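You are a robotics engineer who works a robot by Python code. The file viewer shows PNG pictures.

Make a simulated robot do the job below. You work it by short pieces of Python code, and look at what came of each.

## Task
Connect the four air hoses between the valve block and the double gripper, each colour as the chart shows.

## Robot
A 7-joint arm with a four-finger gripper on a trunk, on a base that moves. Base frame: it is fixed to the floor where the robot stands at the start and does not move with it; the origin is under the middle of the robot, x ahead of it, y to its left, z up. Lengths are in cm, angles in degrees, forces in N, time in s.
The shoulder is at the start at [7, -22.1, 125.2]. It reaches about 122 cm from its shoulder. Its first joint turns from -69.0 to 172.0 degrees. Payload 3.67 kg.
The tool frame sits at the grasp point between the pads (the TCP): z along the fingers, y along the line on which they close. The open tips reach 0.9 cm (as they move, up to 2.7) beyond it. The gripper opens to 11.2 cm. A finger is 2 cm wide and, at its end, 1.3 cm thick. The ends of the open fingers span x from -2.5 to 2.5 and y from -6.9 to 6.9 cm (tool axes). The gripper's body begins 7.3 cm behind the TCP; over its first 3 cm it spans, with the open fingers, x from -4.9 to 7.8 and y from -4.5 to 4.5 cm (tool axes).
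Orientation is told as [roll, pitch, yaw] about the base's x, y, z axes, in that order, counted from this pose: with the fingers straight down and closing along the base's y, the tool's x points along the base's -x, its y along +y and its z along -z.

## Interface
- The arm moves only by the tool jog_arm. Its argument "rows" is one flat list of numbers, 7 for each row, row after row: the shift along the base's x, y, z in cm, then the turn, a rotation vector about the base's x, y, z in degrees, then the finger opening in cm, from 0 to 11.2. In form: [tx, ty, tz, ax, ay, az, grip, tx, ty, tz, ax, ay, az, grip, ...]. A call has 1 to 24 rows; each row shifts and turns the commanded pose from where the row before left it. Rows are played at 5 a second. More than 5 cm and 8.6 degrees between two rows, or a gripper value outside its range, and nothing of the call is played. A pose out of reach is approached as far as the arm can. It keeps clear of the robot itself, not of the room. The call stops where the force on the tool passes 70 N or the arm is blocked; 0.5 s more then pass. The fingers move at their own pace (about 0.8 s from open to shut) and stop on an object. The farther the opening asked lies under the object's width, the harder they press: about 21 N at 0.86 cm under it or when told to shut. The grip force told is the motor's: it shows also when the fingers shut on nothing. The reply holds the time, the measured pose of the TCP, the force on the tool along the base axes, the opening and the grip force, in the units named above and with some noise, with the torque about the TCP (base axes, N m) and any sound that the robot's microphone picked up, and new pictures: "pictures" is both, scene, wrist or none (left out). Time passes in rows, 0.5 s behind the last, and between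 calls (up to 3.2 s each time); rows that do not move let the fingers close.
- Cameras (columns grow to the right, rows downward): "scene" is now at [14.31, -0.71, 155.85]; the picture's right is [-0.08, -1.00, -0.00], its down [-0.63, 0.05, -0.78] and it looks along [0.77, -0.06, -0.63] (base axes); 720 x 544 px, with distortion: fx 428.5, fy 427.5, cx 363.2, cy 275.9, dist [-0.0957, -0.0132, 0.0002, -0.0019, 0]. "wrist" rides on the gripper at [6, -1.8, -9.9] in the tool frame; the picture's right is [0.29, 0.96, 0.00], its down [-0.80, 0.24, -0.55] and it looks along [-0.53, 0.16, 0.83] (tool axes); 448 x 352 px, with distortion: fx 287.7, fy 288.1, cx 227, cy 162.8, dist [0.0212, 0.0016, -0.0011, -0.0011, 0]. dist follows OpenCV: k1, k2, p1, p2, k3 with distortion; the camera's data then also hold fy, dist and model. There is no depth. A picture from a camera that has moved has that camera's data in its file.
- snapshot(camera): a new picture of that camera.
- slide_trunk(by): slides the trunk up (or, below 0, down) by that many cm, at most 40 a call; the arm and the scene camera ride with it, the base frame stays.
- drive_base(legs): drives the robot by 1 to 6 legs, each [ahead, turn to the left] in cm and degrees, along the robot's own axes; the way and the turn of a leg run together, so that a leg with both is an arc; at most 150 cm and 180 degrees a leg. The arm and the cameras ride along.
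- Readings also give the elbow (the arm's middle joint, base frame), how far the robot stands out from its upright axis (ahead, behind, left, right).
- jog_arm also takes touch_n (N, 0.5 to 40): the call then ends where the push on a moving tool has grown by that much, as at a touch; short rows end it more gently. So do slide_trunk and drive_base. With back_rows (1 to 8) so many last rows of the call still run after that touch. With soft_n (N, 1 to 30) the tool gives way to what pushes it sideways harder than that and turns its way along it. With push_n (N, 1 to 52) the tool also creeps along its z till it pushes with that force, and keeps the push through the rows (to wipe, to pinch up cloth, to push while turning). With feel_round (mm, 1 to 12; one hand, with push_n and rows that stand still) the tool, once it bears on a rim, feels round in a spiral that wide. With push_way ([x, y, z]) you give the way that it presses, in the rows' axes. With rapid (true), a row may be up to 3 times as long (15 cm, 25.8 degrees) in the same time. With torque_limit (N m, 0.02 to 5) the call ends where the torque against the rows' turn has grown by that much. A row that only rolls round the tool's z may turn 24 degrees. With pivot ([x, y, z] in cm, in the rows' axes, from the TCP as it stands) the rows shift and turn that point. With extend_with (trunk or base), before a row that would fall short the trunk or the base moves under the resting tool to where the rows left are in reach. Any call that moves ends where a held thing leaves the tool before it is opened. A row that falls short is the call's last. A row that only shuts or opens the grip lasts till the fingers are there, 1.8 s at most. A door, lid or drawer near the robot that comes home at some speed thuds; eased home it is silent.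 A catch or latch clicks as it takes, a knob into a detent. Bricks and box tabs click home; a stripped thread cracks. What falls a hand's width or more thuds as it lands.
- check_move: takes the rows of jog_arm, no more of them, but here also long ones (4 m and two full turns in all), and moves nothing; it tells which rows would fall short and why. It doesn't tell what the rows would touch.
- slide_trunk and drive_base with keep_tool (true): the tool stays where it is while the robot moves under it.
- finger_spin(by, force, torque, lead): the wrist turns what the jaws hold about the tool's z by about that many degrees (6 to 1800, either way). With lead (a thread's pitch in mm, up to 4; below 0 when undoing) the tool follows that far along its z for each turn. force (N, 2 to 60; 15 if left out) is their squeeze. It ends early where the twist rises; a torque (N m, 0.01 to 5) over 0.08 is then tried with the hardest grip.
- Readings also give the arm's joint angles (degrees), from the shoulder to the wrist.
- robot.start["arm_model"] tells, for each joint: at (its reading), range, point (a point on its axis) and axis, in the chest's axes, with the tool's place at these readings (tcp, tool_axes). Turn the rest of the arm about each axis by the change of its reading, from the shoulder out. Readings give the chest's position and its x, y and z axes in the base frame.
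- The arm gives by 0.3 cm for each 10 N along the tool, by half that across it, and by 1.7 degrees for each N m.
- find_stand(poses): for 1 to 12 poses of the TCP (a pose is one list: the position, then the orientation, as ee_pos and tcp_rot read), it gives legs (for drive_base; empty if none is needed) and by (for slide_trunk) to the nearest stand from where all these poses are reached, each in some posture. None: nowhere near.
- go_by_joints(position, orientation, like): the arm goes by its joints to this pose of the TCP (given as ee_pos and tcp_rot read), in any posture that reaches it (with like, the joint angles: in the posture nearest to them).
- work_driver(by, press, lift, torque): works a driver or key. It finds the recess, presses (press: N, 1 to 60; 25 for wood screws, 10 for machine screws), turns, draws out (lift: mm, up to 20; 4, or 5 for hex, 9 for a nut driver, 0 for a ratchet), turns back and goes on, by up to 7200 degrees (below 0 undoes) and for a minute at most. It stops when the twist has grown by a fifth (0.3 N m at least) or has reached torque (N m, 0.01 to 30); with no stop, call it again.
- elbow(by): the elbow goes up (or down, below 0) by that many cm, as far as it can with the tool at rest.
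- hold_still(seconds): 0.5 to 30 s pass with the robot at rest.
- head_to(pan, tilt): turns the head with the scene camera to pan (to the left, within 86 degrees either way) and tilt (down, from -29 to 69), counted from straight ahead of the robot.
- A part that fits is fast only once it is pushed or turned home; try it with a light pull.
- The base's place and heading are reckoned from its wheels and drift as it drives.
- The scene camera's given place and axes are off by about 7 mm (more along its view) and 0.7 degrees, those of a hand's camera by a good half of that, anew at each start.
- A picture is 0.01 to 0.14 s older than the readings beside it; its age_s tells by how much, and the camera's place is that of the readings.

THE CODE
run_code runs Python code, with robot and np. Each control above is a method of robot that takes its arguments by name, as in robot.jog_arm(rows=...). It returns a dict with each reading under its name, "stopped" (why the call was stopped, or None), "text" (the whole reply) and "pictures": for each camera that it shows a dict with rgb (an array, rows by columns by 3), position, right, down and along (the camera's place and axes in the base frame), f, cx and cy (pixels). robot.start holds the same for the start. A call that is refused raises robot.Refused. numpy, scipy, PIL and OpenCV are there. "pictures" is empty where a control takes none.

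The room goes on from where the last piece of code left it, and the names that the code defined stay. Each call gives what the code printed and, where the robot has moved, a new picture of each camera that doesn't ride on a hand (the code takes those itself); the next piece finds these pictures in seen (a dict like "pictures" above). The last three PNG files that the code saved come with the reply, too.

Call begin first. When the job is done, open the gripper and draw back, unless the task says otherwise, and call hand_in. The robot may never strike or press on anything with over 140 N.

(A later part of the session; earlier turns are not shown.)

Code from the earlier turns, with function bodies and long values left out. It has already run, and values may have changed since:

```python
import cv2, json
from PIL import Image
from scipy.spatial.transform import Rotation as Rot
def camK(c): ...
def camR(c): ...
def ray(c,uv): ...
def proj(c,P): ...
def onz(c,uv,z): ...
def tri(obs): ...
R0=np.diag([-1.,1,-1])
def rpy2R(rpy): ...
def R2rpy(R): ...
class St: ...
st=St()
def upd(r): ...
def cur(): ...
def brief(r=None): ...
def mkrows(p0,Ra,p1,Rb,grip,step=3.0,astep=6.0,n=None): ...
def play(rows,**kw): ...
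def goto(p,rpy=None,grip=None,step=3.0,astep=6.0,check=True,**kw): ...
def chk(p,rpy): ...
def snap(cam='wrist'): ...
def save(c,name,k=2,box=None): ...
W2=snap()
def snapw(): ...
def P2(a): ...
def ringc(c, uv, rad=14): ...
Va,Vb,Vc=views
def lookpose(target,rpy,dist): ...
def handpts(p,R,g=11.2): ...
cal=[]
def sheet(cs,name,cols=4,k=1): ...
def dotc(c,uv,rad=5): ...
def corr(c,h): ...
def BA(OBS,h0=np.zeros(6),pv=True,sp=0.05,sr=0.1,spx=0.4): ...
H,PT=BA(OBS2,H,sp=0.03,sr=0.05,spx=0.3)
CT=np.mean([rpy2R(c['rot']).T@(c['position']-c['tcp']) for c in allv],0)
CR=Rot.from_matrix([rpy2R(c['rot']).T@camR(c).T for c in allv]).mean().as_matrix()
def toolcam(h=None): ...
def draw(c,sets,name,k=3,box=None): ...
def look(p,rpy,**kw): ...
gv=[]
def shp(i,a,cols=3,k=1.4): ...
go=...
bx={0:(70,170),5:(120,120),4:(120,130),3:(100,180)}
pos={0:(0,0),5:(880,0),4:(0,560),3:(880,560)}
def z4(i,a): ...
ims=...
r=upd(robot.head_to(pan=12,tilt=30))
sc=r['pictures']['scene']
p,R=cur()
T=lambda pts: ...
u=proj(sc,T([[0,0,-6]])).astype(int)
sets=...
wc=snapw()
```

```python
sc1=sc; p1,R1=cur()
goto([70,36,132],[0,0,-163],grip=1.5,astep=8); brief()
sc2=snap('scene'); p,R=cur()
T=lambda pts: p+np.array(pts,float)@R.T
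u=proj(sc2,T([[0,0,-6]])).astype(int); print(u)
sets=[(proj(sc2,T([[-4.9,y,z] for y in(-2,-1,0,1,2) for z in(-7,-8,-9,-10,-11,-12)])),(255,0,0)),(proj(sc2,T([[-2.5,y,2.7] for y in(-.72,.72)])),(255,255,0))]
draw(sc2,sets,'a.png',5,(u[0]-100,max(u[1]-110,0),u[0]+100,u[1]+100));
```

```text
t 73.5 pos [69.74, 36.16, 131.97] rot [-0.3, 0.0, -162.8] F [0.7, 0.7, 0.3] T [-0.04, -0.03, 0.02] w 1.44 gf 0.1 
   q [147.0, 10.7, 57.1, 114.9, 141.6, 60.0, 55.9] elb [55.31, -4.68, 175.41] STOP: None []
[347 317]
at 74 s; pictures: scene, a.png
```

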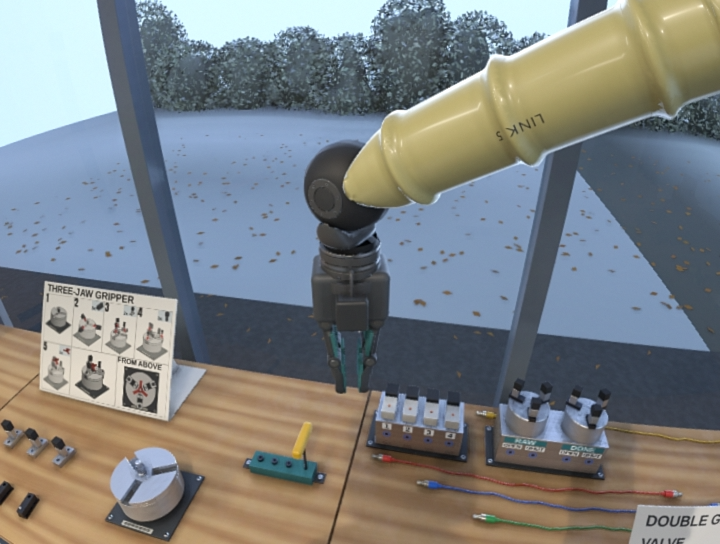

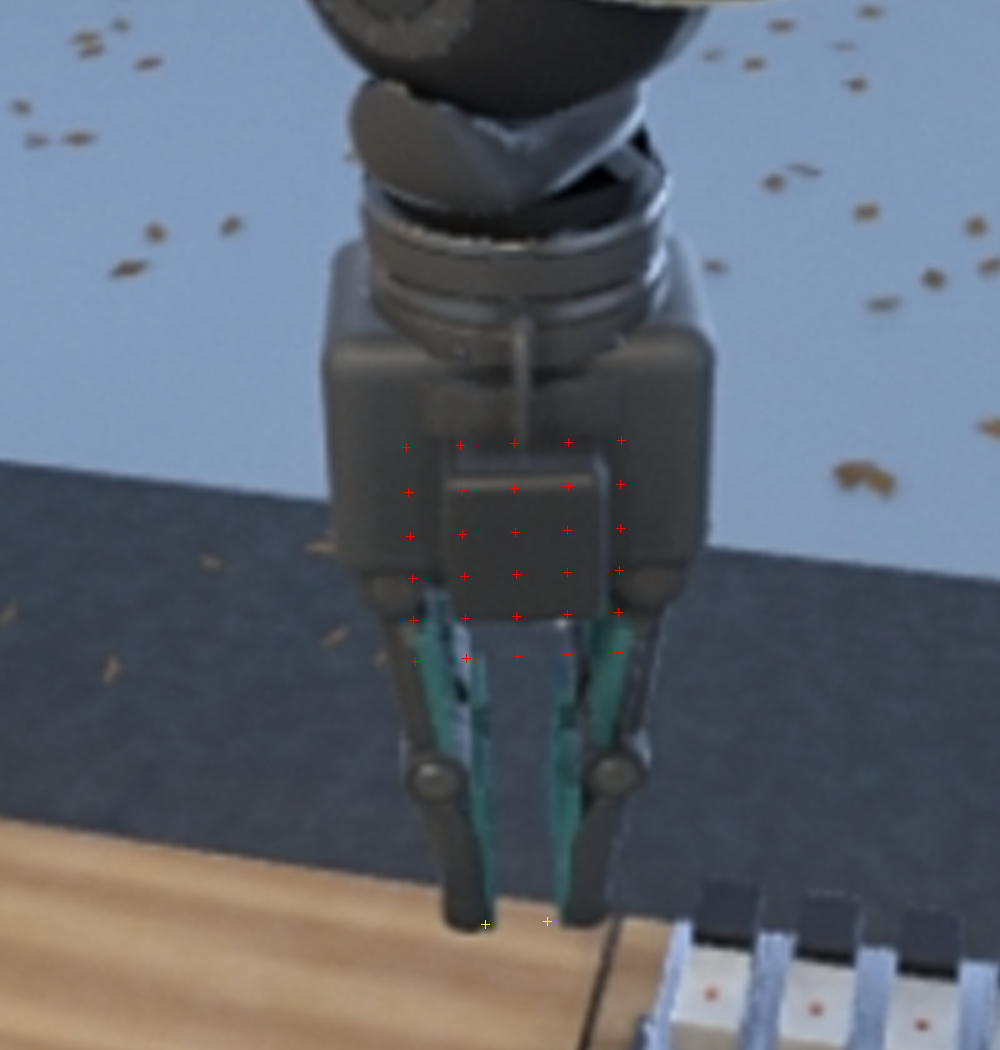

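```python
def camtcp(c):  # tool pose from the (less noisy) wrist camera pose, c uncorrected
    R=camR(c).T@CR.T; return np.array(c['position'])-R@CT,R
goto([76,32,115],[0,0,-40],grip=3.4,astep=8)
goto([79,30,93],[0,0,45],grip=3.4,astep=8)
upd(robot.head_to(pan=-8,tilt=47))
goto([79,30,89.5],[0,0,45],step=1.5); upd(robot.hold_still(seconds=0.6)); brief()
o=goto([79,30,87.0],step=0.15,touch_n=2.5); brief()
o=upd(robot.hold_still(seconds=0.6)); brief(); print(camtcp(snap()))
goto(cur()[0]+[0,0,4]); brief()
```

```text
t 82.9 pos [79.06, 30.14, 89.41] rot [0.3, 0.1, 45.0] F [-0.2, 0.8, 0.4] T [0.02, -0.01, -0.03] w 3.35 gf 0.0 
   q [97.9, 17.1, 55.2, 108.4, 87.3, 56.9, -134.3] elb [75.91, -10.34, 138.26] STOP: None []
STOPPED stopped in row 15: the force on the tool changed by as much as was asked; the commanded pose now lies on the row's line, as far along as the tool got
t 86.3 pos [78.91, 29.98, 87.82] rot [0.3, 0.1, 45.0] F [0.5, -0.4, 1.1] T [-0.03, 0.0, 0.0] w 3.35 gf 0.1 
   q [96.7, 16.8, 54.3, 107.7, 86.0, 55.9, -134.0] elb [75.94, -9.75, 137.21] STOP: stopped in row 15: the force on the tool changed by as much as was asked; the commanded pose now lies on the row's line, as far along as the tool got []
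t 87.0 pos [78.91, 29.97, 87.82] rot [0.3, 0.1, 45.0] F [-0.3, 0.5, 0.2] T [-0.02, -0.01, 0.04] w 3.35 gf 0.0 
   q [96.7, 16.8, 54.3, 107.6, 86.0, 55.9, -134.0] elb [75.94, -9.75, 137.21] STOP: None []
(array([79.  , 30.02, 87.8 ]), array([[-0.71, -0.71, -0.  ],
       [-0.71,  0.71,  0.  ],
       [ 0.  ,  0.  , -1.  ]]))
t 87.9 pos [78.98, 30.01, 91.77] rot [0.3, 0.1, 45.0] F [0.7, 0.2, -0.1] T [-0.03, 0.01, 0.0] w 3.35 gf 0.1 
   q [99.8, 17.8, 55.8, 109.7, 88.9, 57.6, -134.6] elb [75.54, -10.61, 139.65] STOP: None []
at 88 s; pictures: scene
```

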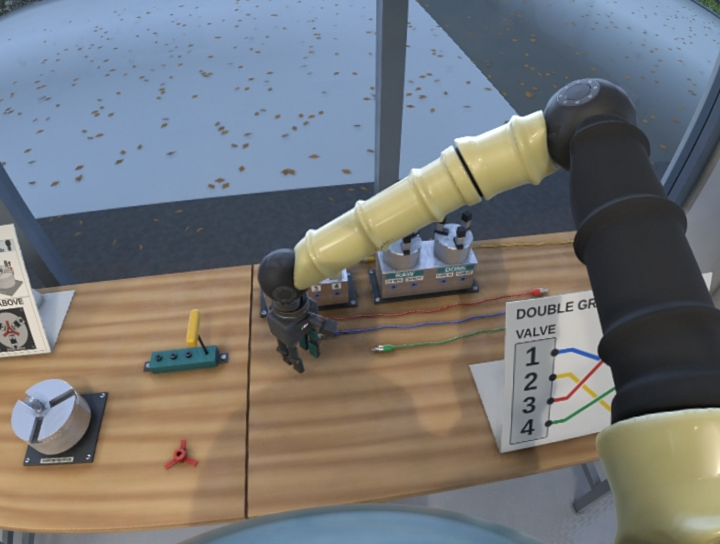

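```python
AM=robot.start['arm_model']
def fk(q,r=None):
    r=r or st.r
    Rm=np.eye(3);t=np.zeros(3);pts=[]
    for i in range(7):
        a=np.array(AM['axis'][i]);a=a/np.linalg.norm(a);p=np.array(AM['point'][i])
        pts.append(Rm@p+t)
        Ri=Rot.from_rotvec(a*(q[i]-AM['at'][i]),degrees=True).as_matrix()
        t=t+Rm@(p-Ri@p);Rm=Rm@Ri
    Cx=np.array(r['chest axes']).T;c0=np.array(r['chest position'])
    return c0+Cx@(Rm@np.array(AM['tcp'])+t),Cx@Rm@np.array(AM['tool_axes']).T,[c0+Cx@p for p in pts]
p,R,pts=fk(st.r['joint angles']); print(p,R2rpy(R),pts[3],pts[5])
goto([78,25,120],[0,0,45]); brief()
q=np.array(st.r['joint angles']); like=q.copy(); like[4]-=180; like[5]*=-1; like[6]+=180
try:
    o=upd(robot.go_by_joints(position=[78,25,120],orientation=[0,0,45],like=[float(x) for x in like])); brief()
except robot.Refused as e: print(e)
```

```text
[79.06 29.86 91.76] [ 0.16  0.12 44.85] [ 75.75 -10.67 139.68] [ 79.13  29.85 113.91]
t 90.4 pos [78.08, 25.04, 119.94] rot [0.2, -0.2, 45.0] F [-0.2, -0.3, -0.5] T [-0.02, -0.02, 0.01] w 3.35 gf 0.1 
   q [119.5, 29.3, 67.8, 117.4, 110.4, 72.8, -144.0] elb [67.29, -20.52, 154.62] STOP: None []
t 96.2 pos [78.09, 25.0, 119.92] rot [0.3, -0.1, 45.0] F [-0.8, 0.3, 0.5] T [-0.02, -0.01, -0.02] w 3.35 gf 0.1 
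   q [122.5, 28.1, 64.1, 117.4, -67.5, -69.7, 34.7] elb [66.83, -19.41, 157.45] STOP: None []
at 96 s; pictures: scene
```

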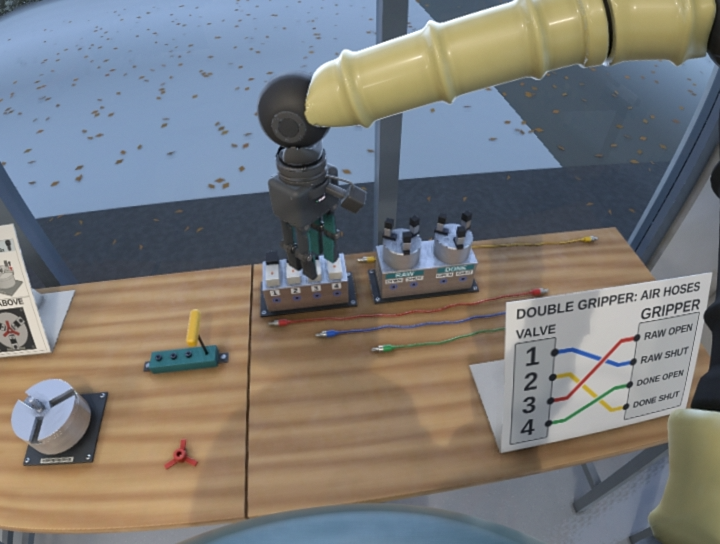

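```python
ZT=85.08; ZP=ZT+0.78
def ortho(c,ctr,half=4,ppc=100,z=None,name=None,grid=1):
    z=ZP if z is None else z
    n=int(2*half*ppc); g=(np.arange(n)-n/2+.5)/ppc
    X=ctr[0]-g[:,None]+0*g[None,:]; Y=ctr[1]-g[None,:]+0*g[:,None]   # up = +x, left = +y
    uv=proj(c,np.c_[X.ravel(),Y.ravel(),np.full(X.size,z)]).astype(np.float32).reshape(n,n,2)
    im=cv2.remap(c['rgb'],uv[...,0],uv[...,1],cv2.INTER_CUBIC)
    im=(255*(im/255.)**0.75).astype(np.uint8)
    for v in np.arange(np.ceil((ctr[0]-half)/grid)*grid,ctr[0]+half,grid):
        r_=int(round((ctr[0]-v)*ppc+n/2-.5)); cv2.putText(im,'%g'%v,(2,r_+5),0,.5,(255,255,0),1)
        for w_ in np.arange(np.ceil((ctr[1]-half)/grid)*grid,ctr[1]+half,grid):
            c_=int(round((ctr[1]-w_)*ppc+n/2-.5)); cv2.drawMarker(im,(c_,r_),(255,255,0),cv2.MARKER_CROSS,5,1)
    for w_ in np.arange(np.ceil((ctr[1]-half)/grid)*grid,ctr[1]+half,grid):
        c_=int(round((ctr[1]-w_)*ppc+n/2-.5)); cv2.putText(im,'%g'%w_,(c_-10,14),0,.5,(255,255,0),1)
    if name: Image.fromarray(im).save(name)
    return im
goto([85,22,105],[0,0,90],grip=7)
c1=look([86,21,93],[0,0,90]); brief()
c2=look([86,26,93],[0,0,90])
sheet([ortho(c1,(86.5,24.5)),ortho(c2,(86.5,24.5))],'a.png',2); sheet([c1,c2],'b.png',2,2)
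```

```text
t 100.5 pos [86.17, 20.98, 92.92] rot [0.1, -0.3, 90.1] F [0.0, 0.0, 0.5] T [0.0, 0.02, 0.0] w 6.94 gf 0.2 
   q [100.4, 26.8, 55.8, 105.9, -88.6, -59.0, -13.4] elb [73.19, -18.49, 139.42] STOP: None []
at 102 s; pictures: scene, a.png, b.png
```

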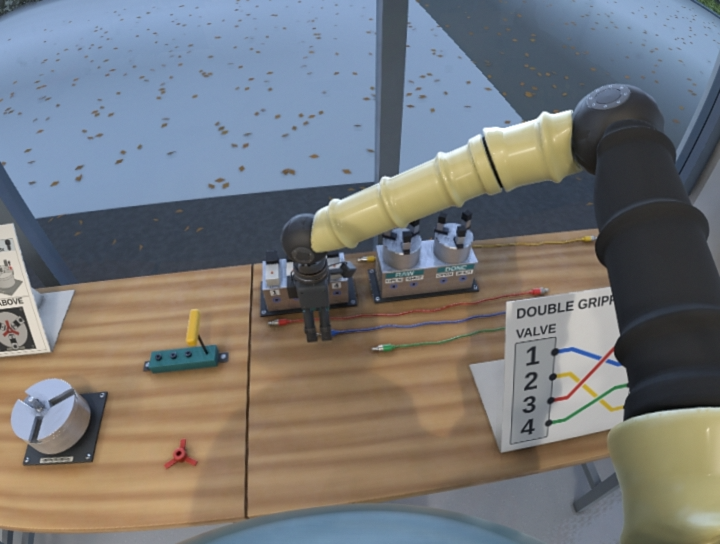

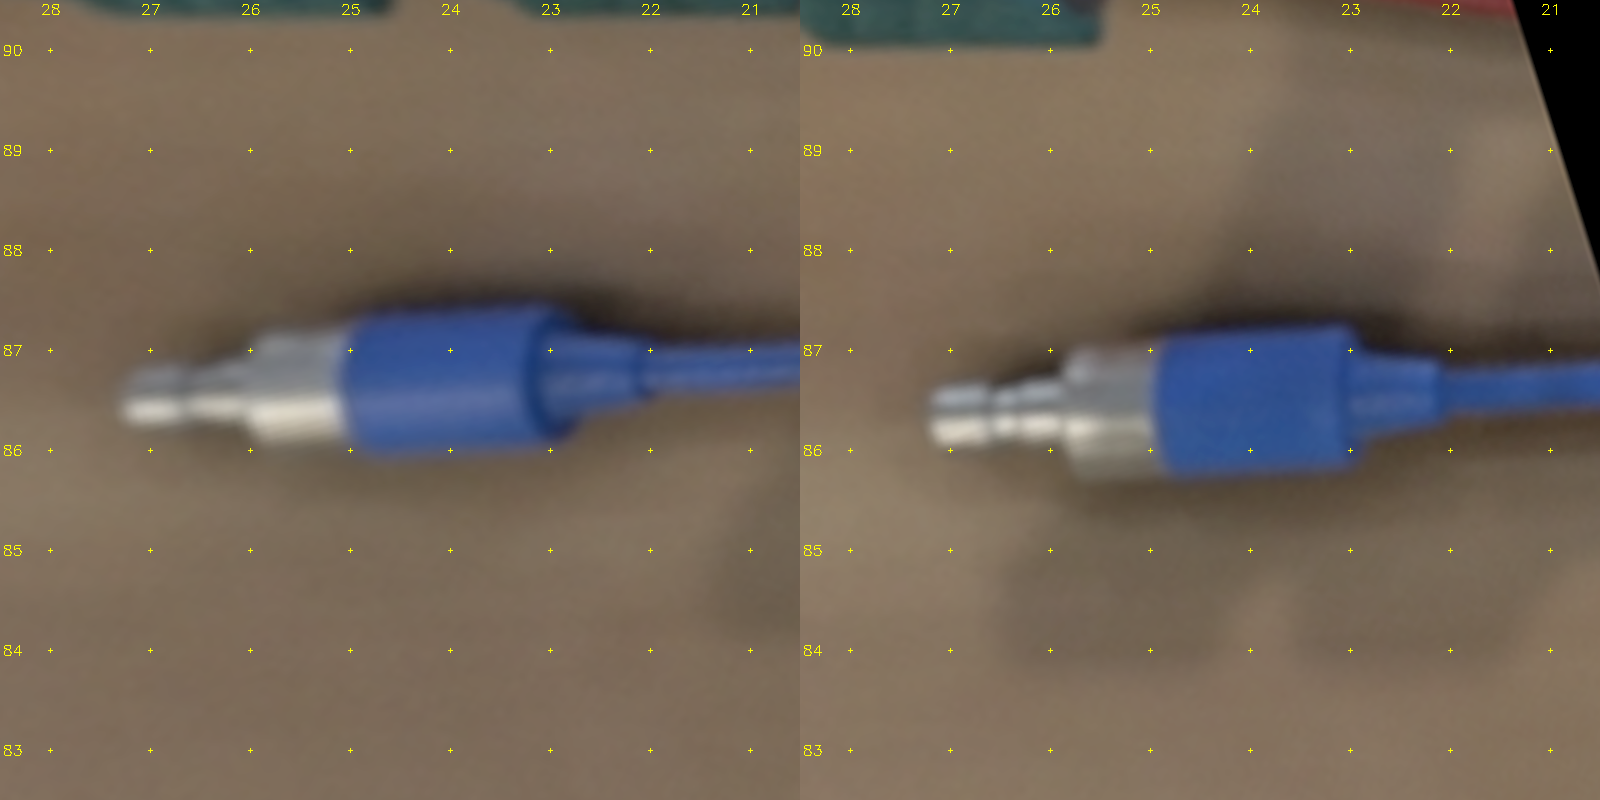

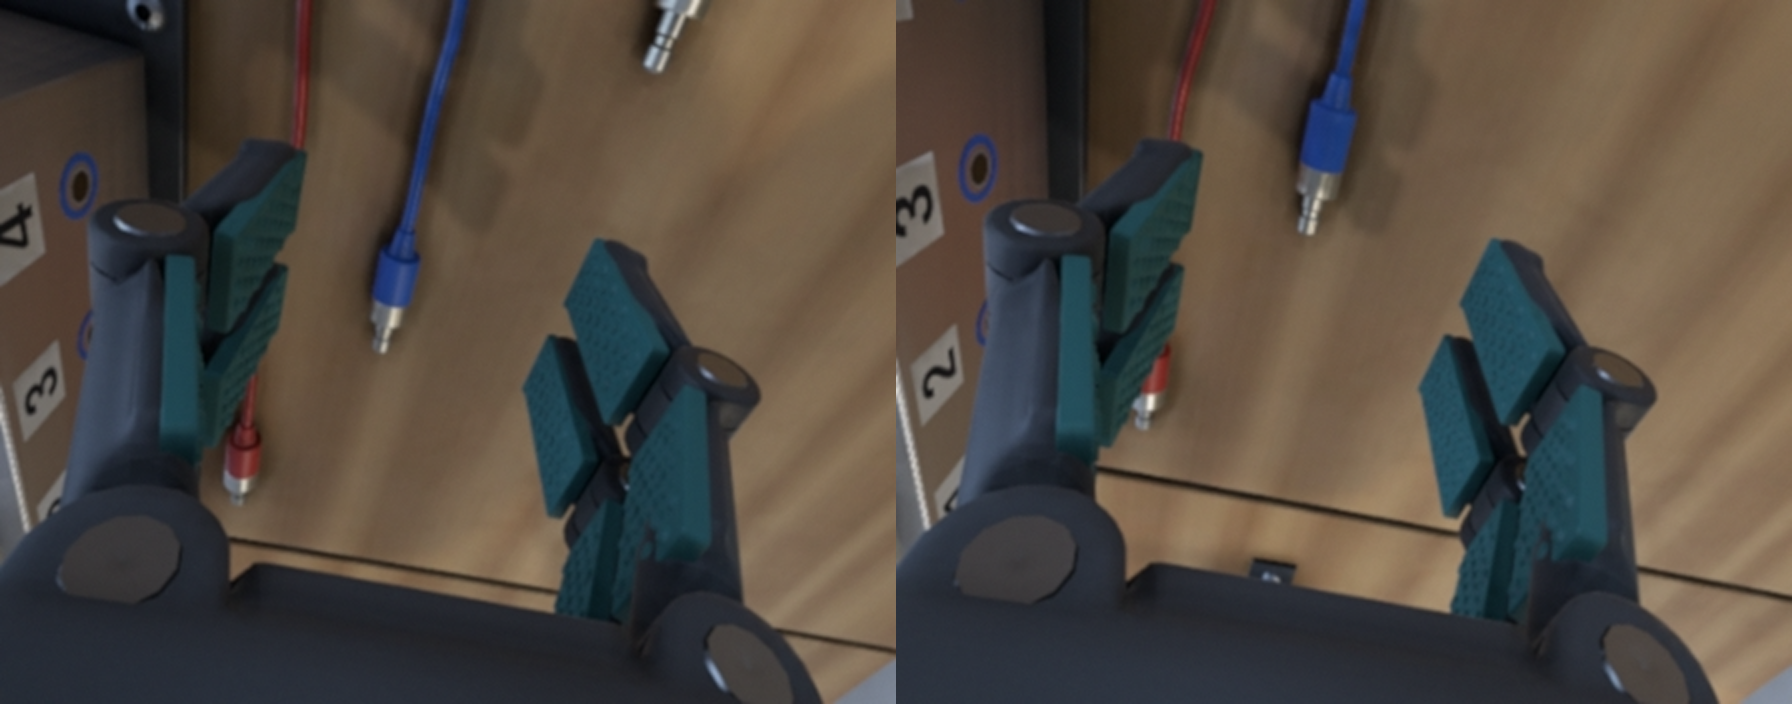

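```python
for i in range(6):
    o=upd(robot.hold_still(seconds=0.5)); c=snap(); p,R=camtcp(c); print(o['ee_pos'],o['tcp_rot'],p,R2rpy(R),fk(o['joint angles'])[0],o['chest position'])
for i in range(4):
    c=snap(); p,R=camtcp(c); print(p,R2rpy(R))
```

```text
[86.01, 26.15, 93.09] [-0.4, 0.1, 90.2] [85.74 26.12 93.  ] [-0.38  0.01 90.08] [85.89 26.1  93.21] [18.06, 23.57, 133.17]
[86.01, 26.15, 93.09] [-0.4, 0.1, 90.2] [85.75 26.12 93.  ] [-0.38  0.01 90.08] [85.89 26.1  93.21] [18.06, 23.58, 133.17]
[86.01, 26.15, 93.09] [-0.4, 0.1, 90.2] [85.74 26.12 93.01] [-0.38  0.01 90.08] [85.89 26.1  93.21] [18.06, 23.58, 133.17]
[86.01, 26.15, 93.09] [-0.4, 0.1, 90.2] [85.74 26.12 93.  ] [-0.38  0.01 90.08] [85.89 26.11 93.21] [18.06, 23.58, 133.17]
[86.01, 26.15, 93.09] [-0.4, 0.1, 90.2] [85.75 26.12 93.  ] [-0.38  0.01 90.08] [85.99 26.08 93.22] [18.06, 23.57, 133.17]
[86.02, 26.15, 93.09] [-0.4, 0.1, 90.2] [85.75 26.12 93.  ] [-0.38  0.01 90.08] [85.99 26.08 93.22] [18.06, 23.57, 133.17]
[85.75 26.12 93.  ] [-0.38  0.01 90.08]
[85.75 26.12 93.  ] [-0.38  0.01 90.08]
[85.75 26.12 93.  ] [-0.38  0.01 90.08]
[85.75 26.12 93.  ] [-0.38  0.01 90.08]
at 105 s; pictures: scene
```

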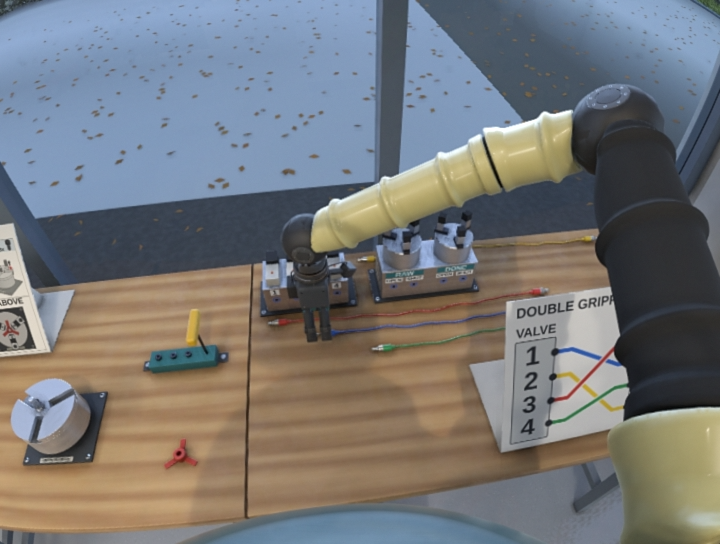

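```python
TC=toolcam()
def reset_est():
    p,R=cur(); st.cp=p; st.cR=R; st.n=1
def fuse(p,R):
    st.n+=1; g=max(1/st.n,0.15)
    st.cp=st.cp+g*(p-st.cp); st.cR=Rot.from_rotvec(g*Rot.from_matrix(R@st.cR.T).as_rotvec()).as_matrix()@st.cR
def play(rows,loaded=False,**kw):
    out=None
    for i in range(0,len(rows),24):
        part=rows[i:i+24]
        out=upd(robot.jog_arm(rows=[float(x) for row in part for x in row],**kw))
        st.grip=part[-1][6]
        for row in part:
            st.cp=st.cp+row[:3]; st.cR=Rot.from_rotvec(row[3:6],degrees=True).as_matrix()@st.cR
        if out['stopped'] or any(k in kw for k in('push_n','soft_n')):
            print('STOPPED' if out['stopped'] else 'ended',out['stopped']); reset_est(); break
    p,R=cur()
    if np.linalg.norm(p-st.cp)>0.6: print('DEVIATION',p-st.cp)
    elif not loaded and not out['stopped']: fuse(p,R)
    for l in out['text'].split('\n'):
        if any(s in l.lower() for s in('sound','click','thud','heard','micro')): print('  >>',l)
    return out
def goto(p,rpy=None,grip=None,step=2.5,astep=6.0,pad=0,**kw):
    Rb=st.cR if rpy is None else (rpy if np.shape(rpy)==(3,3) else rpy2R(rpy))
    g=st.grip if grip is None else grip
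    rows=mkrows(st.cp,st.cR,st.cp if p is None else p,Rb,g,step,astep)+[[0,0,0,0,0,0,g]]*pad
    return play(rows,**kw)
def rel(d,**kw): return goto(st.cp+np.array(d,float),**kw)
def setgrip(g,n=1,**kw): return play([[0,0,0,0,0,0,g]]*n,**kw)
def wcam(fuseit=True):
    c=snap(); p,R=camtcp(c)
    if fuseit and getattr(st,'lastfuse',None) is not st.r and np.linalg.norm(p-st.cp)<0.6: fuse(p,R); st.lastfuse=st.r
    d=dict(c); d['position']=st.cp+st.cR@TC['position']; d['right'],d['down'],d['along']=(st.cR@camR(TC).T).T
    d['tcp']=st.cp.copy(); d['R']=st.cR.copy(); return d
def look(p,rpy=None,**kw):
    o=goto(p,rpy,pad=2,**kw); assert not o['stopped']; return wcam()
reset_est()
c=look([86.7,24,92],[0,0,93],grip=3.6); c=look([86.7,22.1,90.5],[0,0,93]); 
c3=look([86.7,22.1,88.8],[0,0,93],step=1); brief(); print(st.cp,R2rpy(st.cR))
sheet([ortho(c,(86.5,24.5)),ortho(c3,(86.5,24.5))],'a.png',2); sheet([c,c3],'b.png',2,2)
```

```text
t 108.1 pos [86.73, 22.0, 88.78] rot [0.0, 0.0, 92.8] F [-0.3, 0.0, 0.3] T [0.02, 0.0, 0.02] w 3.55 gf 0.1 
   q [97.1, 24.5, 55.0, 102.6, -90.4, -57.4, -15.7] elb [73.99, -16.68, 137.07] STOP: None []
[86.7  22.1  88.81] [-0.01  0.01 92.94]
at 108 s; pictures: scene, a.png, b.png
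```

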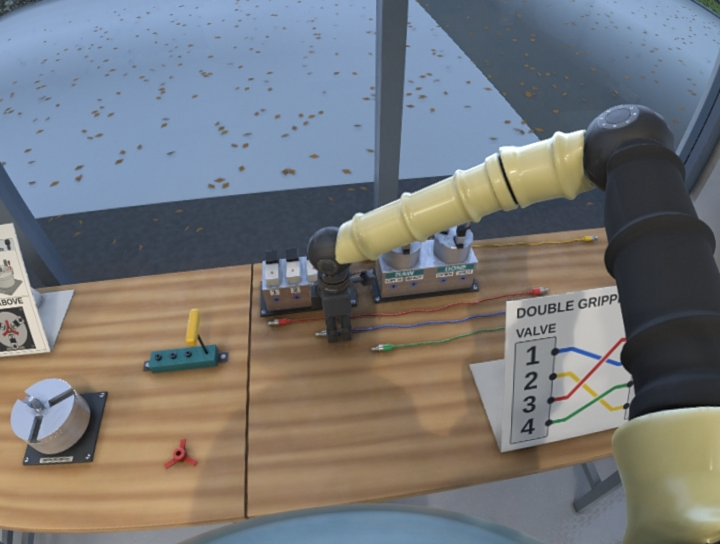

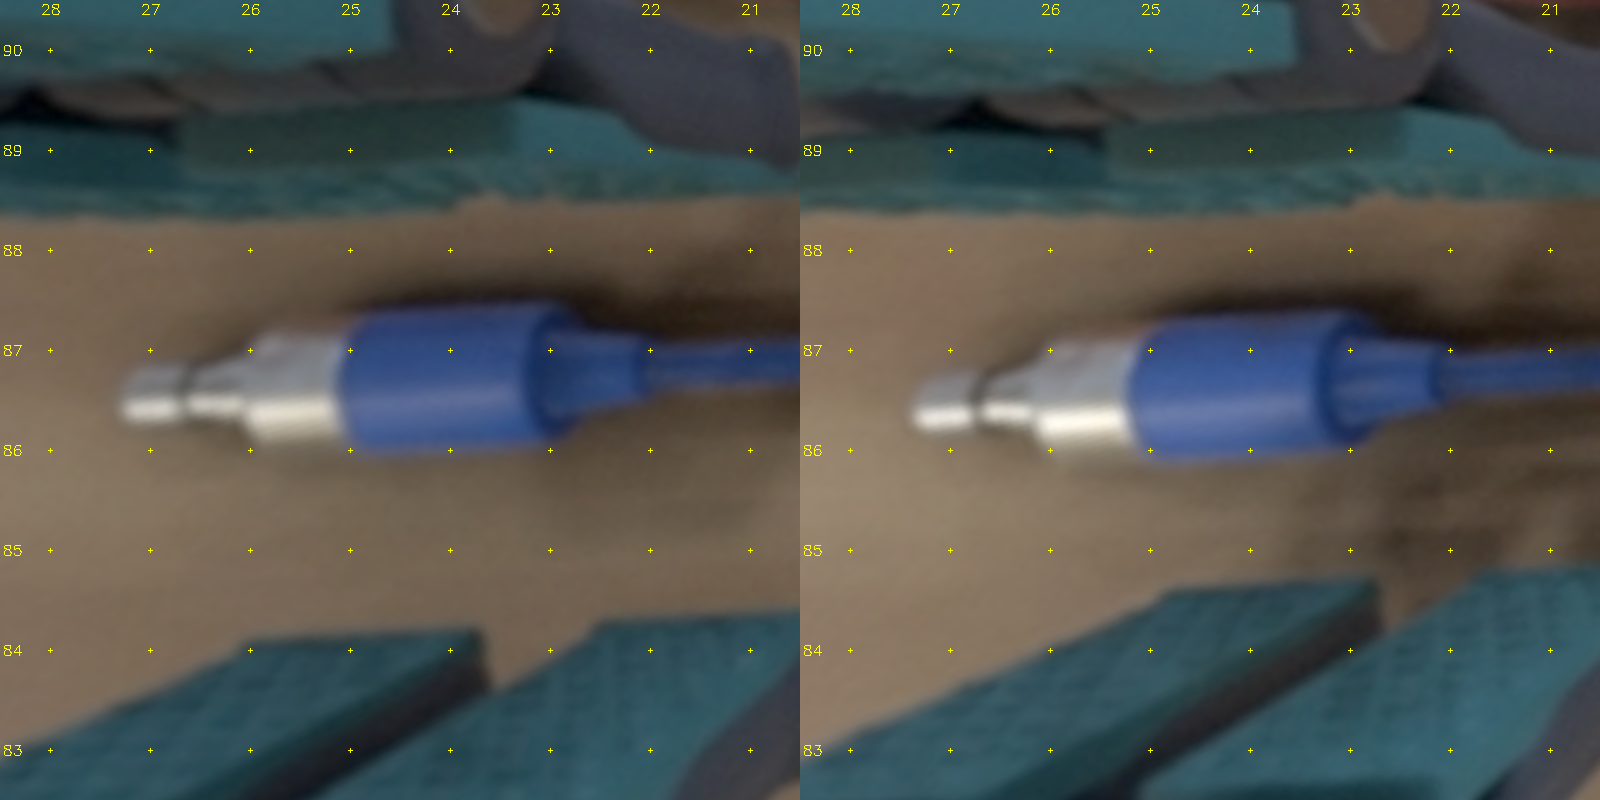

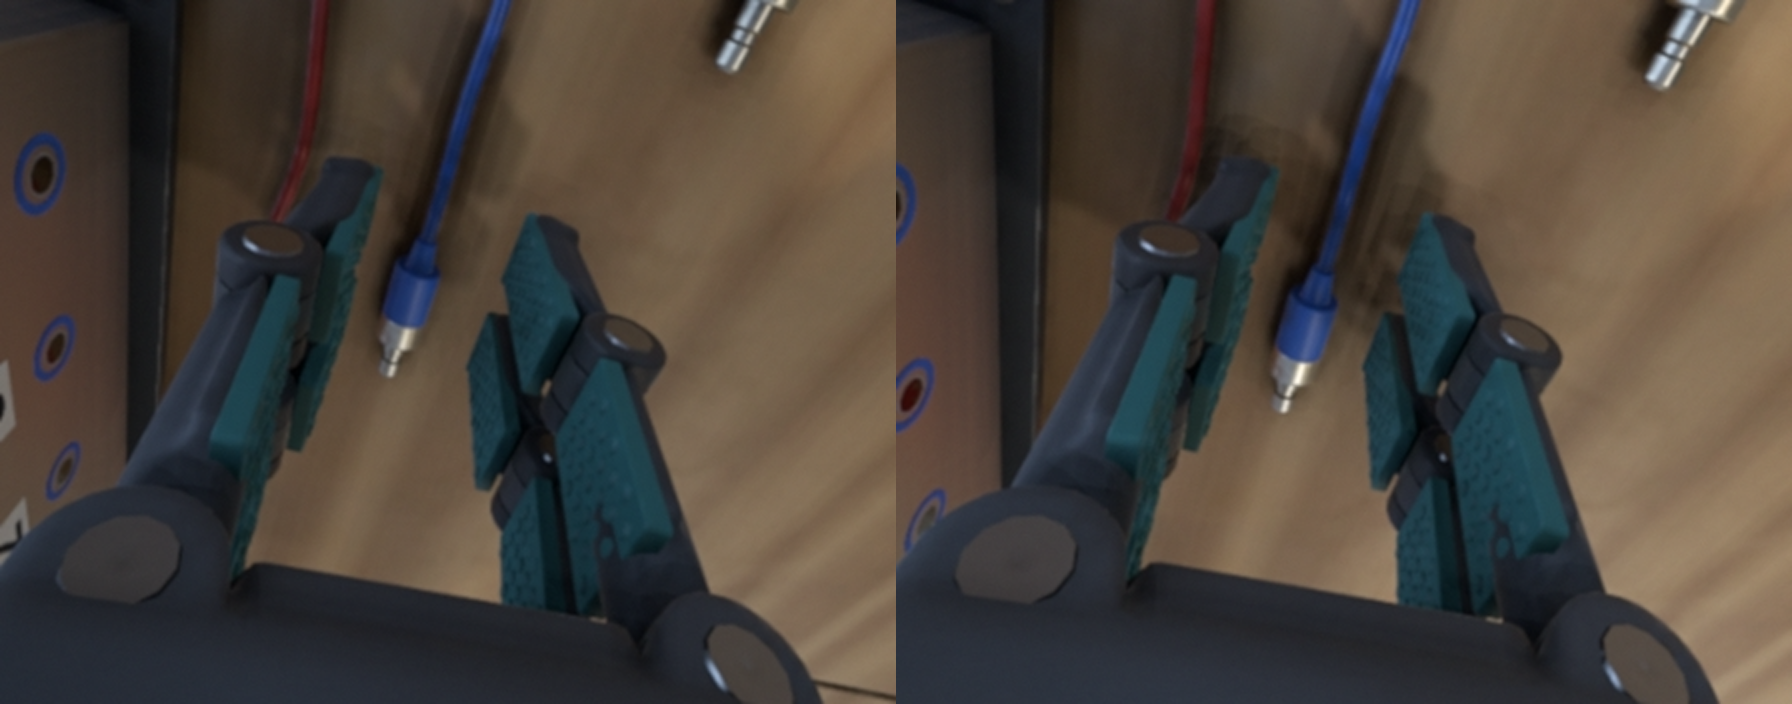

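```python
goto([86.72,22.15,87.92],step=0.4,pad=1); brief()
setgrip(2.2); setgrip(0,2); brief()
c=wcam()
# plug model in tool frame
def plugpts(tx=-5.1,tz=2.1,th=0,ty=0):
    d=np.array([-np.cos(np.radians(th)),0,np.sin(np.radians(th))]); tip=np.array([tx,ty,tz]); 
    return [tip-d*s for s in(0,1.45,2.35,4.25,5.15)]
draw(c,[(proj(TC,plugpts()),(255,0,0))],'a.png',3);
rel([0,0,2],step=1,pad=2); brief(); c=wcam(); draw(c,[(proj(TC,plugpts()),(255,0,0))],'b.png',3);
```

```text
t 109.0 pos [86.79, 22.11, 87.86] rot [0.0, 0.0, 92.8] F [-0.3, 0.4, 0.2] T [0.0, 0.03, 0.03] w 3.55 gf 0.1 
   q [96.6, 24.2, 54.5, 102.2, -90.8, -56.7, -15.6] elb [74.23, -16.36, 136.48] STOP: None []
t 110.8 pos [86.83, 22.09, 87.87] rot [0.0, 0.1, 93.0] F [-0.6, 0.5, 0.4] T [0.02, 0.01, -0.01] w 1.41 gf 20.7 
   q [96.6, 24.2, 54.4, 102.1, -90.7, -56.7, -15.7] elb [74.57, -16.39, 136.42] STOP: None []
t 111.9 pos [86.8, 22.1, 89.96] rot [0.0, 0.1, 93.0] F [-0.3, -0.3, -0.6] T [-0.02, 0.0, -0.02] w 1.41 gf 20.9 
   q [97.5, 24.8, 55.4, 103.0, -90.0, -57.9, -15.8] elb [73.89, -16.97, 137.49] STOP: None []
at 112 s; pictures: scene, a.png, b.png
```

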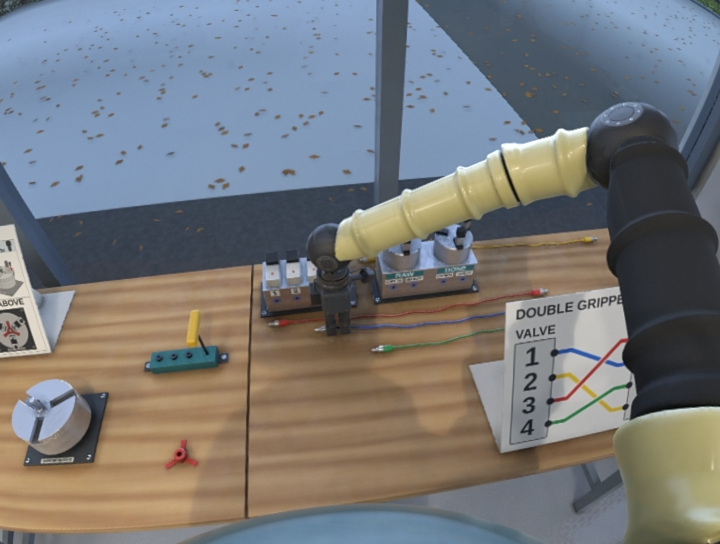

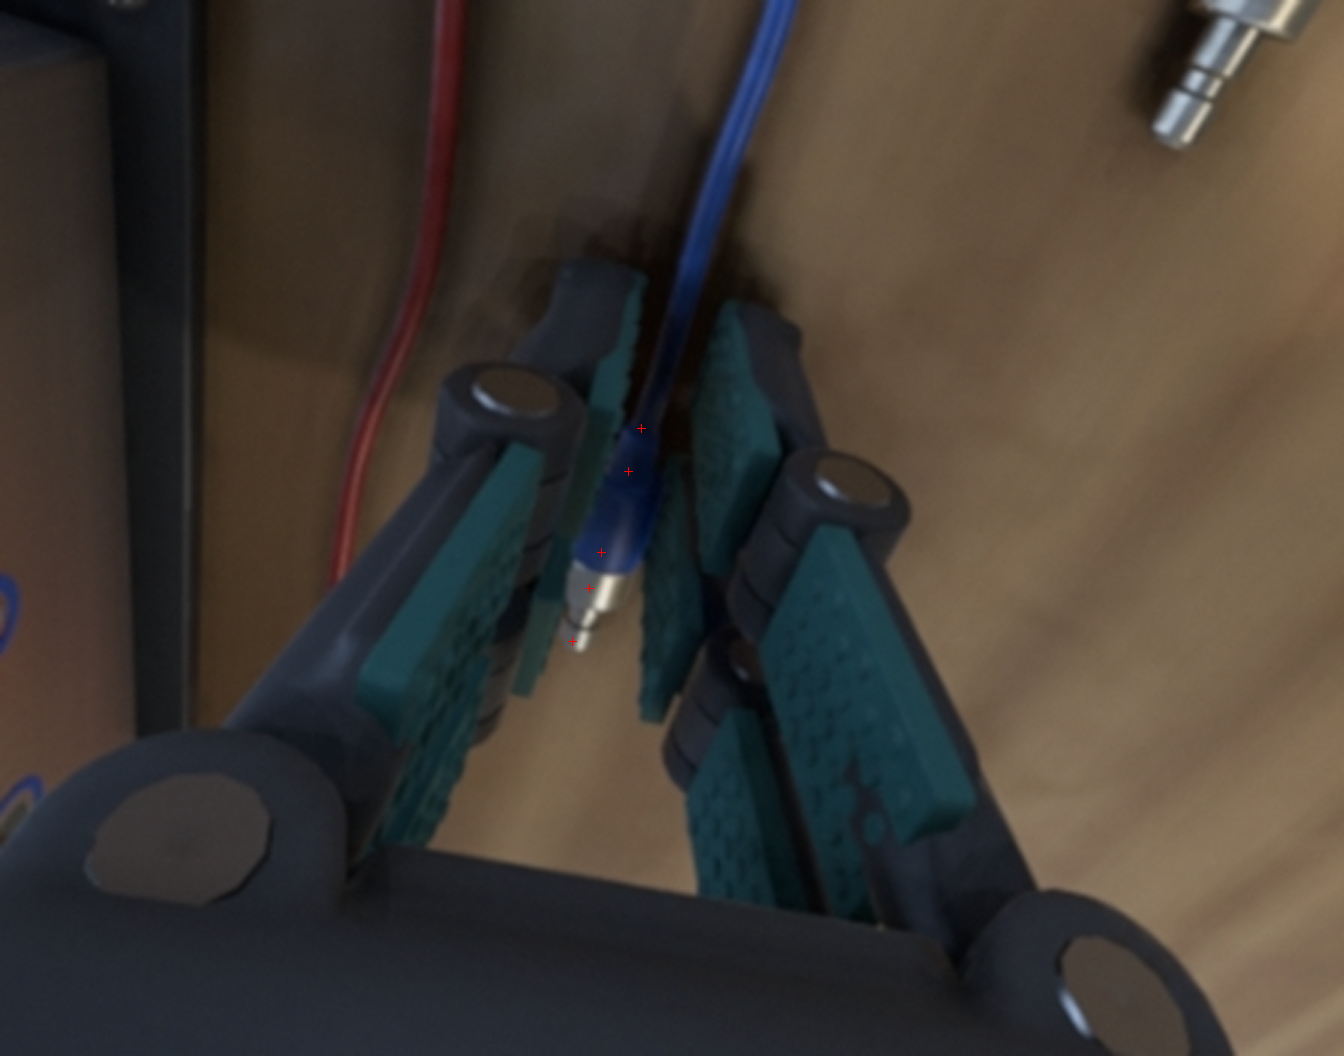

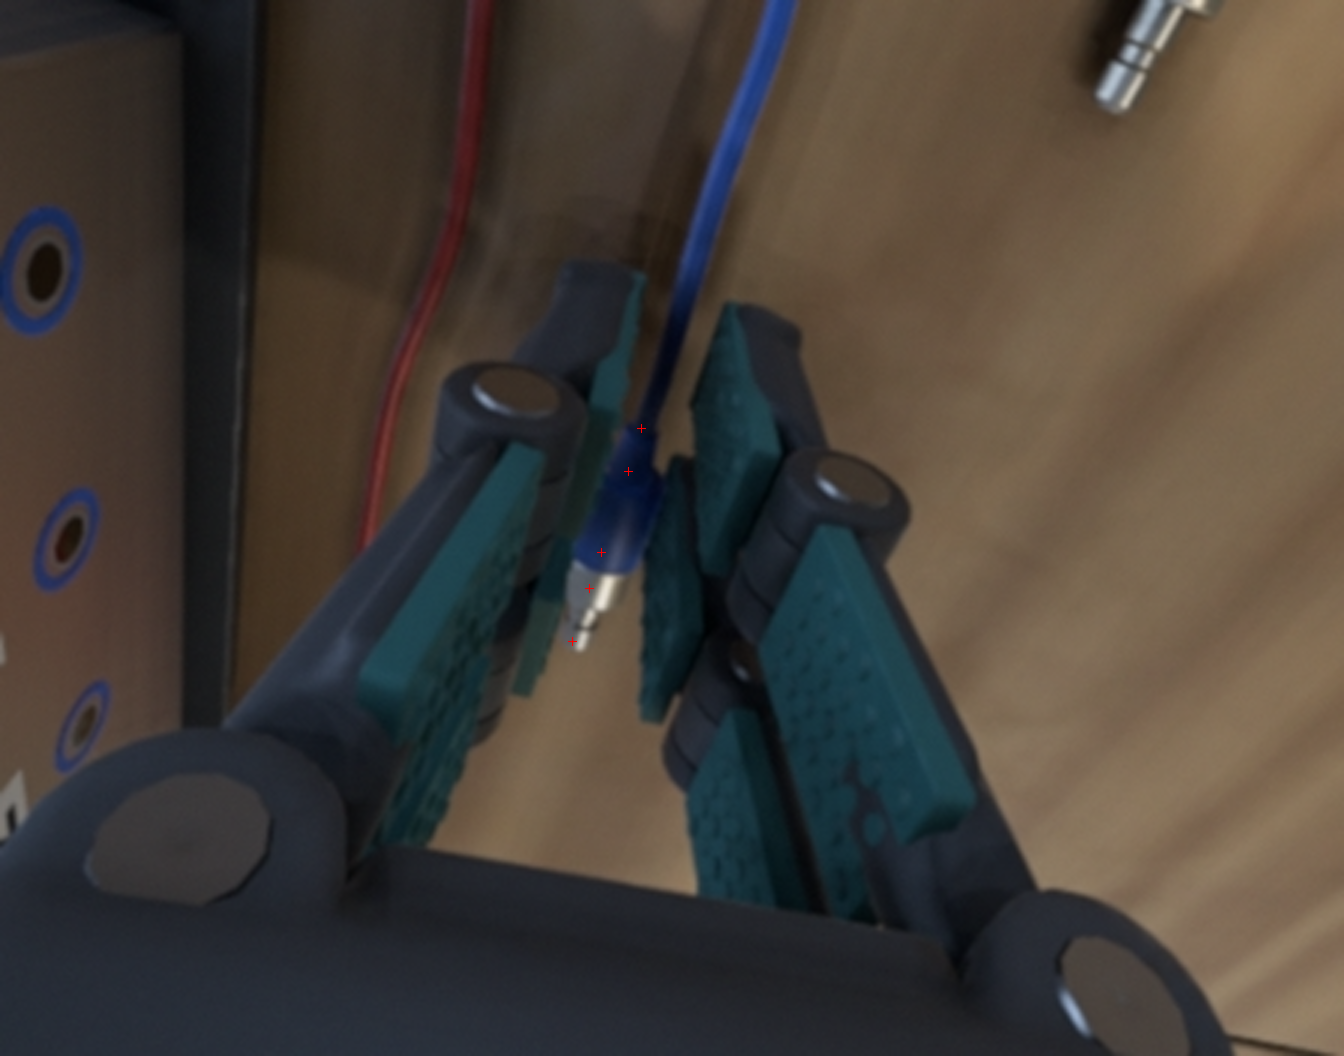

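```python
goto([84.8,35,89.5],step=1.5); goto([84.8,35,87.97],step=0.5,pad=1); brief()
setgrip(3.4,2); rel([0,0,5],step=1.5)
c=look([89.5,35,93],[0,0,90]); c2=look([90.5,32.7,90.5],[0,0,90]); brief()
sheet([ortho(c,(90.5,35)),ortho(c2,(90.5,35))],'a.png',2); sheet([c,c2],'b.png',2,2)
```

```text
t 116.9 pos [84.81, 34.85, 88.04] rot [-0.1, -0.1, 92.8] F [0.8, -0.6, -0.5] T [0.0, 0.0, 0.0] w 1.38 gf 20.8 
   q [95.3, 12.1, 57.7, 97.3, -88.4, -58.4, -8.6] elb [77.05, -5.06, 135.19] STOP: None []
t 120.7 pos [90.52, 32.71, 90.42] rot [0.0, 0.1, 89.9] F [0.9, 0.1, 0.9] T [-0.01, -0.01, 0.03] w 3.35 gf 0.1 
   q [95.7, 13.4, 58.1, 91.4, -84.4, -59.5, -14.0] elb [76.8, -6.54, 136.84] STOP: None []
at 121 s; pictures: scene, a.png, b.png
```

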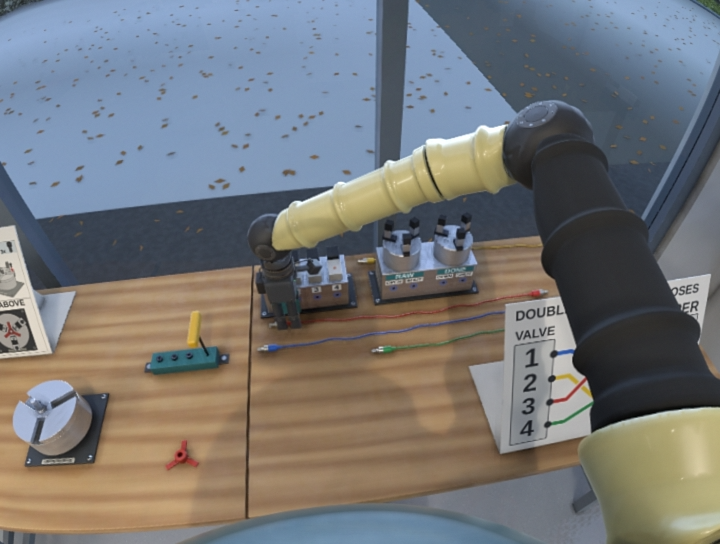

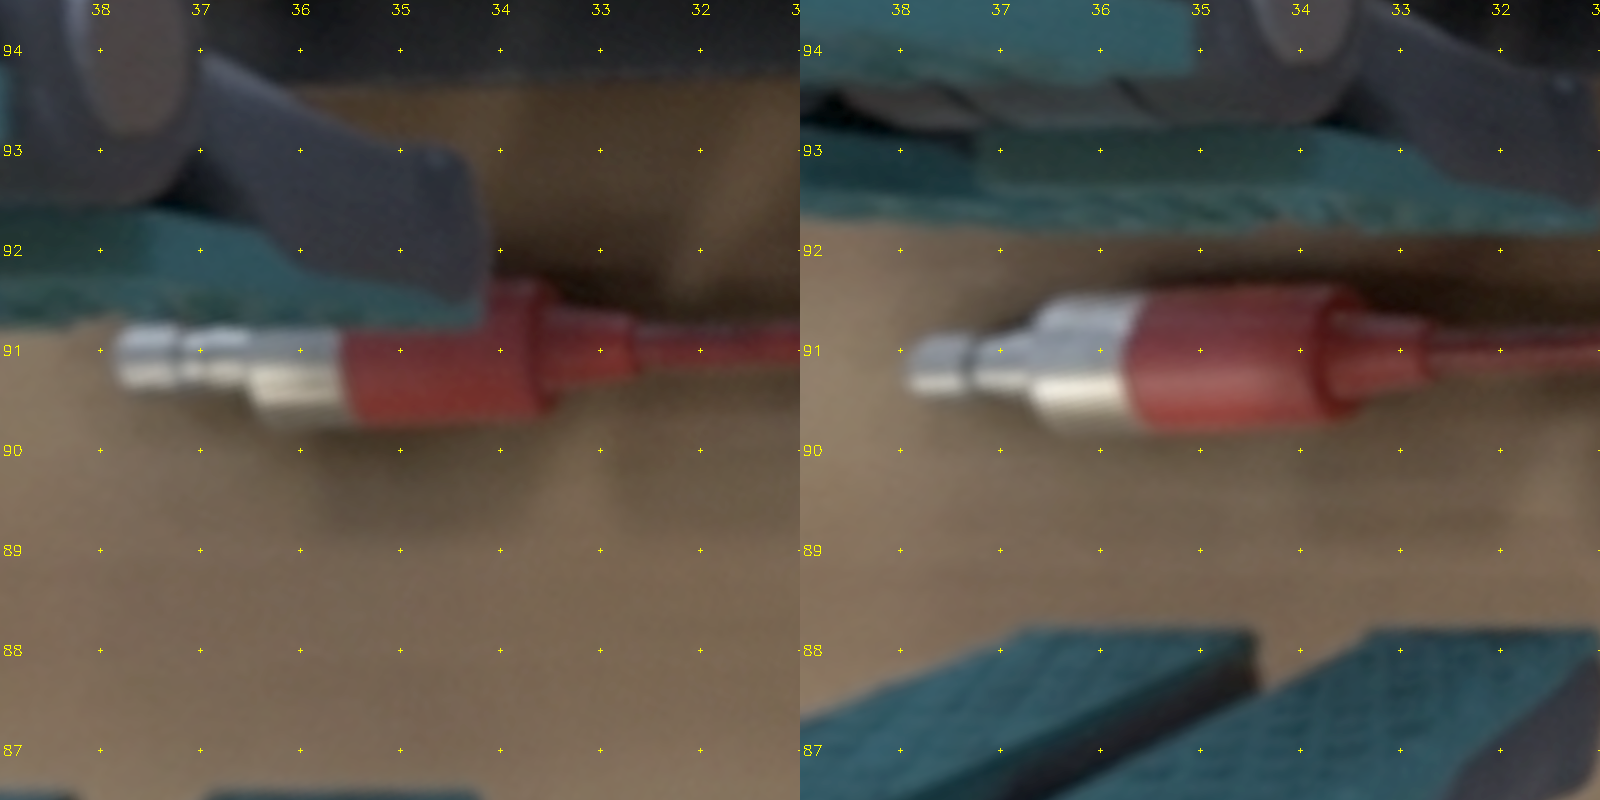

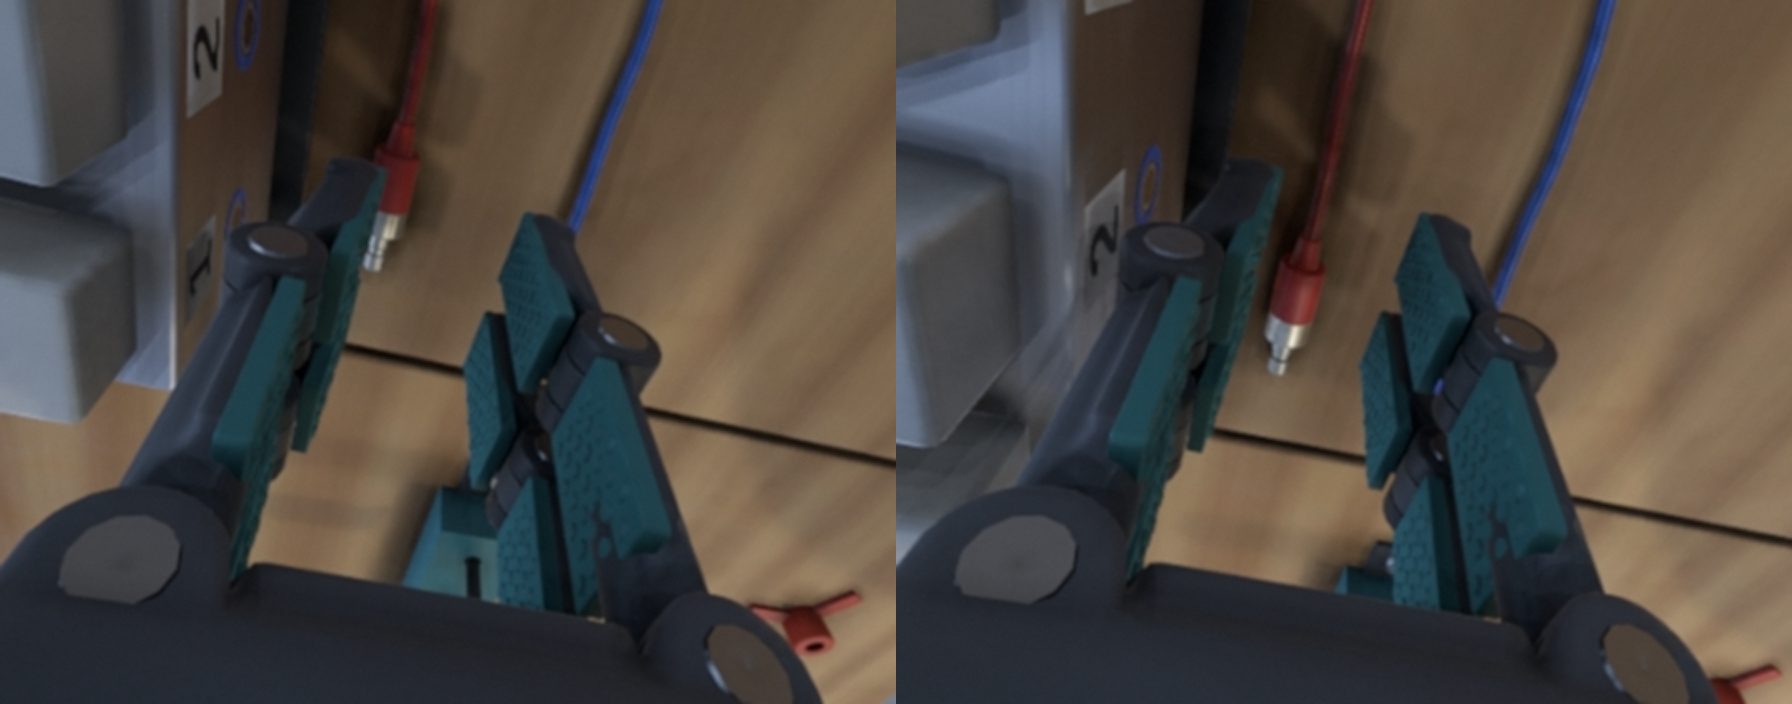

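```python
ZA=ZT+0.73
def plugR(yaw,roll=0,tilt=0):
    # plug points along yaw; roll about plug axis (+ = hand top leans to the plug's right); tilt + = top leans back
    return Rot.from_euler('z',yaw,degrees=True).as_matrix()@Rot.from_euler('x',roll,degrees=True).as_matrix()@Rot.from_euler('y',-tilt,degrees=True).as_matrix()@R0
def pick(tip,yaw,roll=0,g0=3.0,tx=-5.1,za=None):
    R=plugR(yaw,roll); tip=np.array([tip[0],tip[1],ZA if za is None else za]); tz=2.1+0.007*abs(roll)
    P=lambda z: tip-R@np.array([tx,0,z])
    o=goto(P(tz+2.0),R,grip=g0,step=1.5)
    o=goto(P(tz+(0.15 if roll else 0.0)),R,step=0.4,pad=1,touch_n=4); brief()
    if o['stopped']: return False
    setgrip(1.8)
    if roll: goto(P(tz),R,pad=1)
    setgrip(0,2); brief(); st.tip=np.array([tx,0,tz]); return True
def showgrip(name='a.png',k=6,extra=[]):
    c=wcam(); draw(c,[(proj(TC,plugpts(st.tip[0],st.tip[2],0,st.tip[1])),(255,0,0))]+extra,name,k,(130,80,290,270)); return c
print(plugR(91.7,-7)[:,2])
ok=pick((90.87,37.85),91.7,-7,g0=2.4)
if ok:
    rel(-2.5*st.cR[:,2],step=1,pad=2); brief()
showgrip();
```

```text
[ 0.12  0.   -0.99]
t 123.1 pos [90.72, 32.63, 87.94] rot [-6.8, 0.1, 91.7] F [0.2, 0.3, -0.9] T [-0.01, 0.01, 0.0] w 2.36 gf 0.0 
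   q [95.5, 12.5, 55.0, 93.5, -94.0, -54.8, -8.0] elb [76.99, -5.64, 136.47] STOP: None []
t 125.1 pos [90.71, 32.79, 87.91] rot [-6.8, 0.0, 91.7] F [0.6, -0.2, 0.4] T [-0.03, 0.0, 0.01] w 1.41 gf 21.4 
   q [95.4, 12.4, 54.9, 93.4, -94.0, -54.8, -8.0] elb [76.65, -5.9, 136.74] STOP: None []
t 126.3 pos [90.44, 32.67, 90.41] rot [-6.7, 0.0, 91.7] F [0.2, 0.5, 0.0] T [-0.01, 0.03, 0.0] w 1.41 gf 20.5 
   q [98.2, 13.1, 55.6, 95.6, -92.1, -55.9, -8.1] elb [76.63, -6.0, 138.17] STOP: None []
at 126 s; pictures: scene, a.png
```

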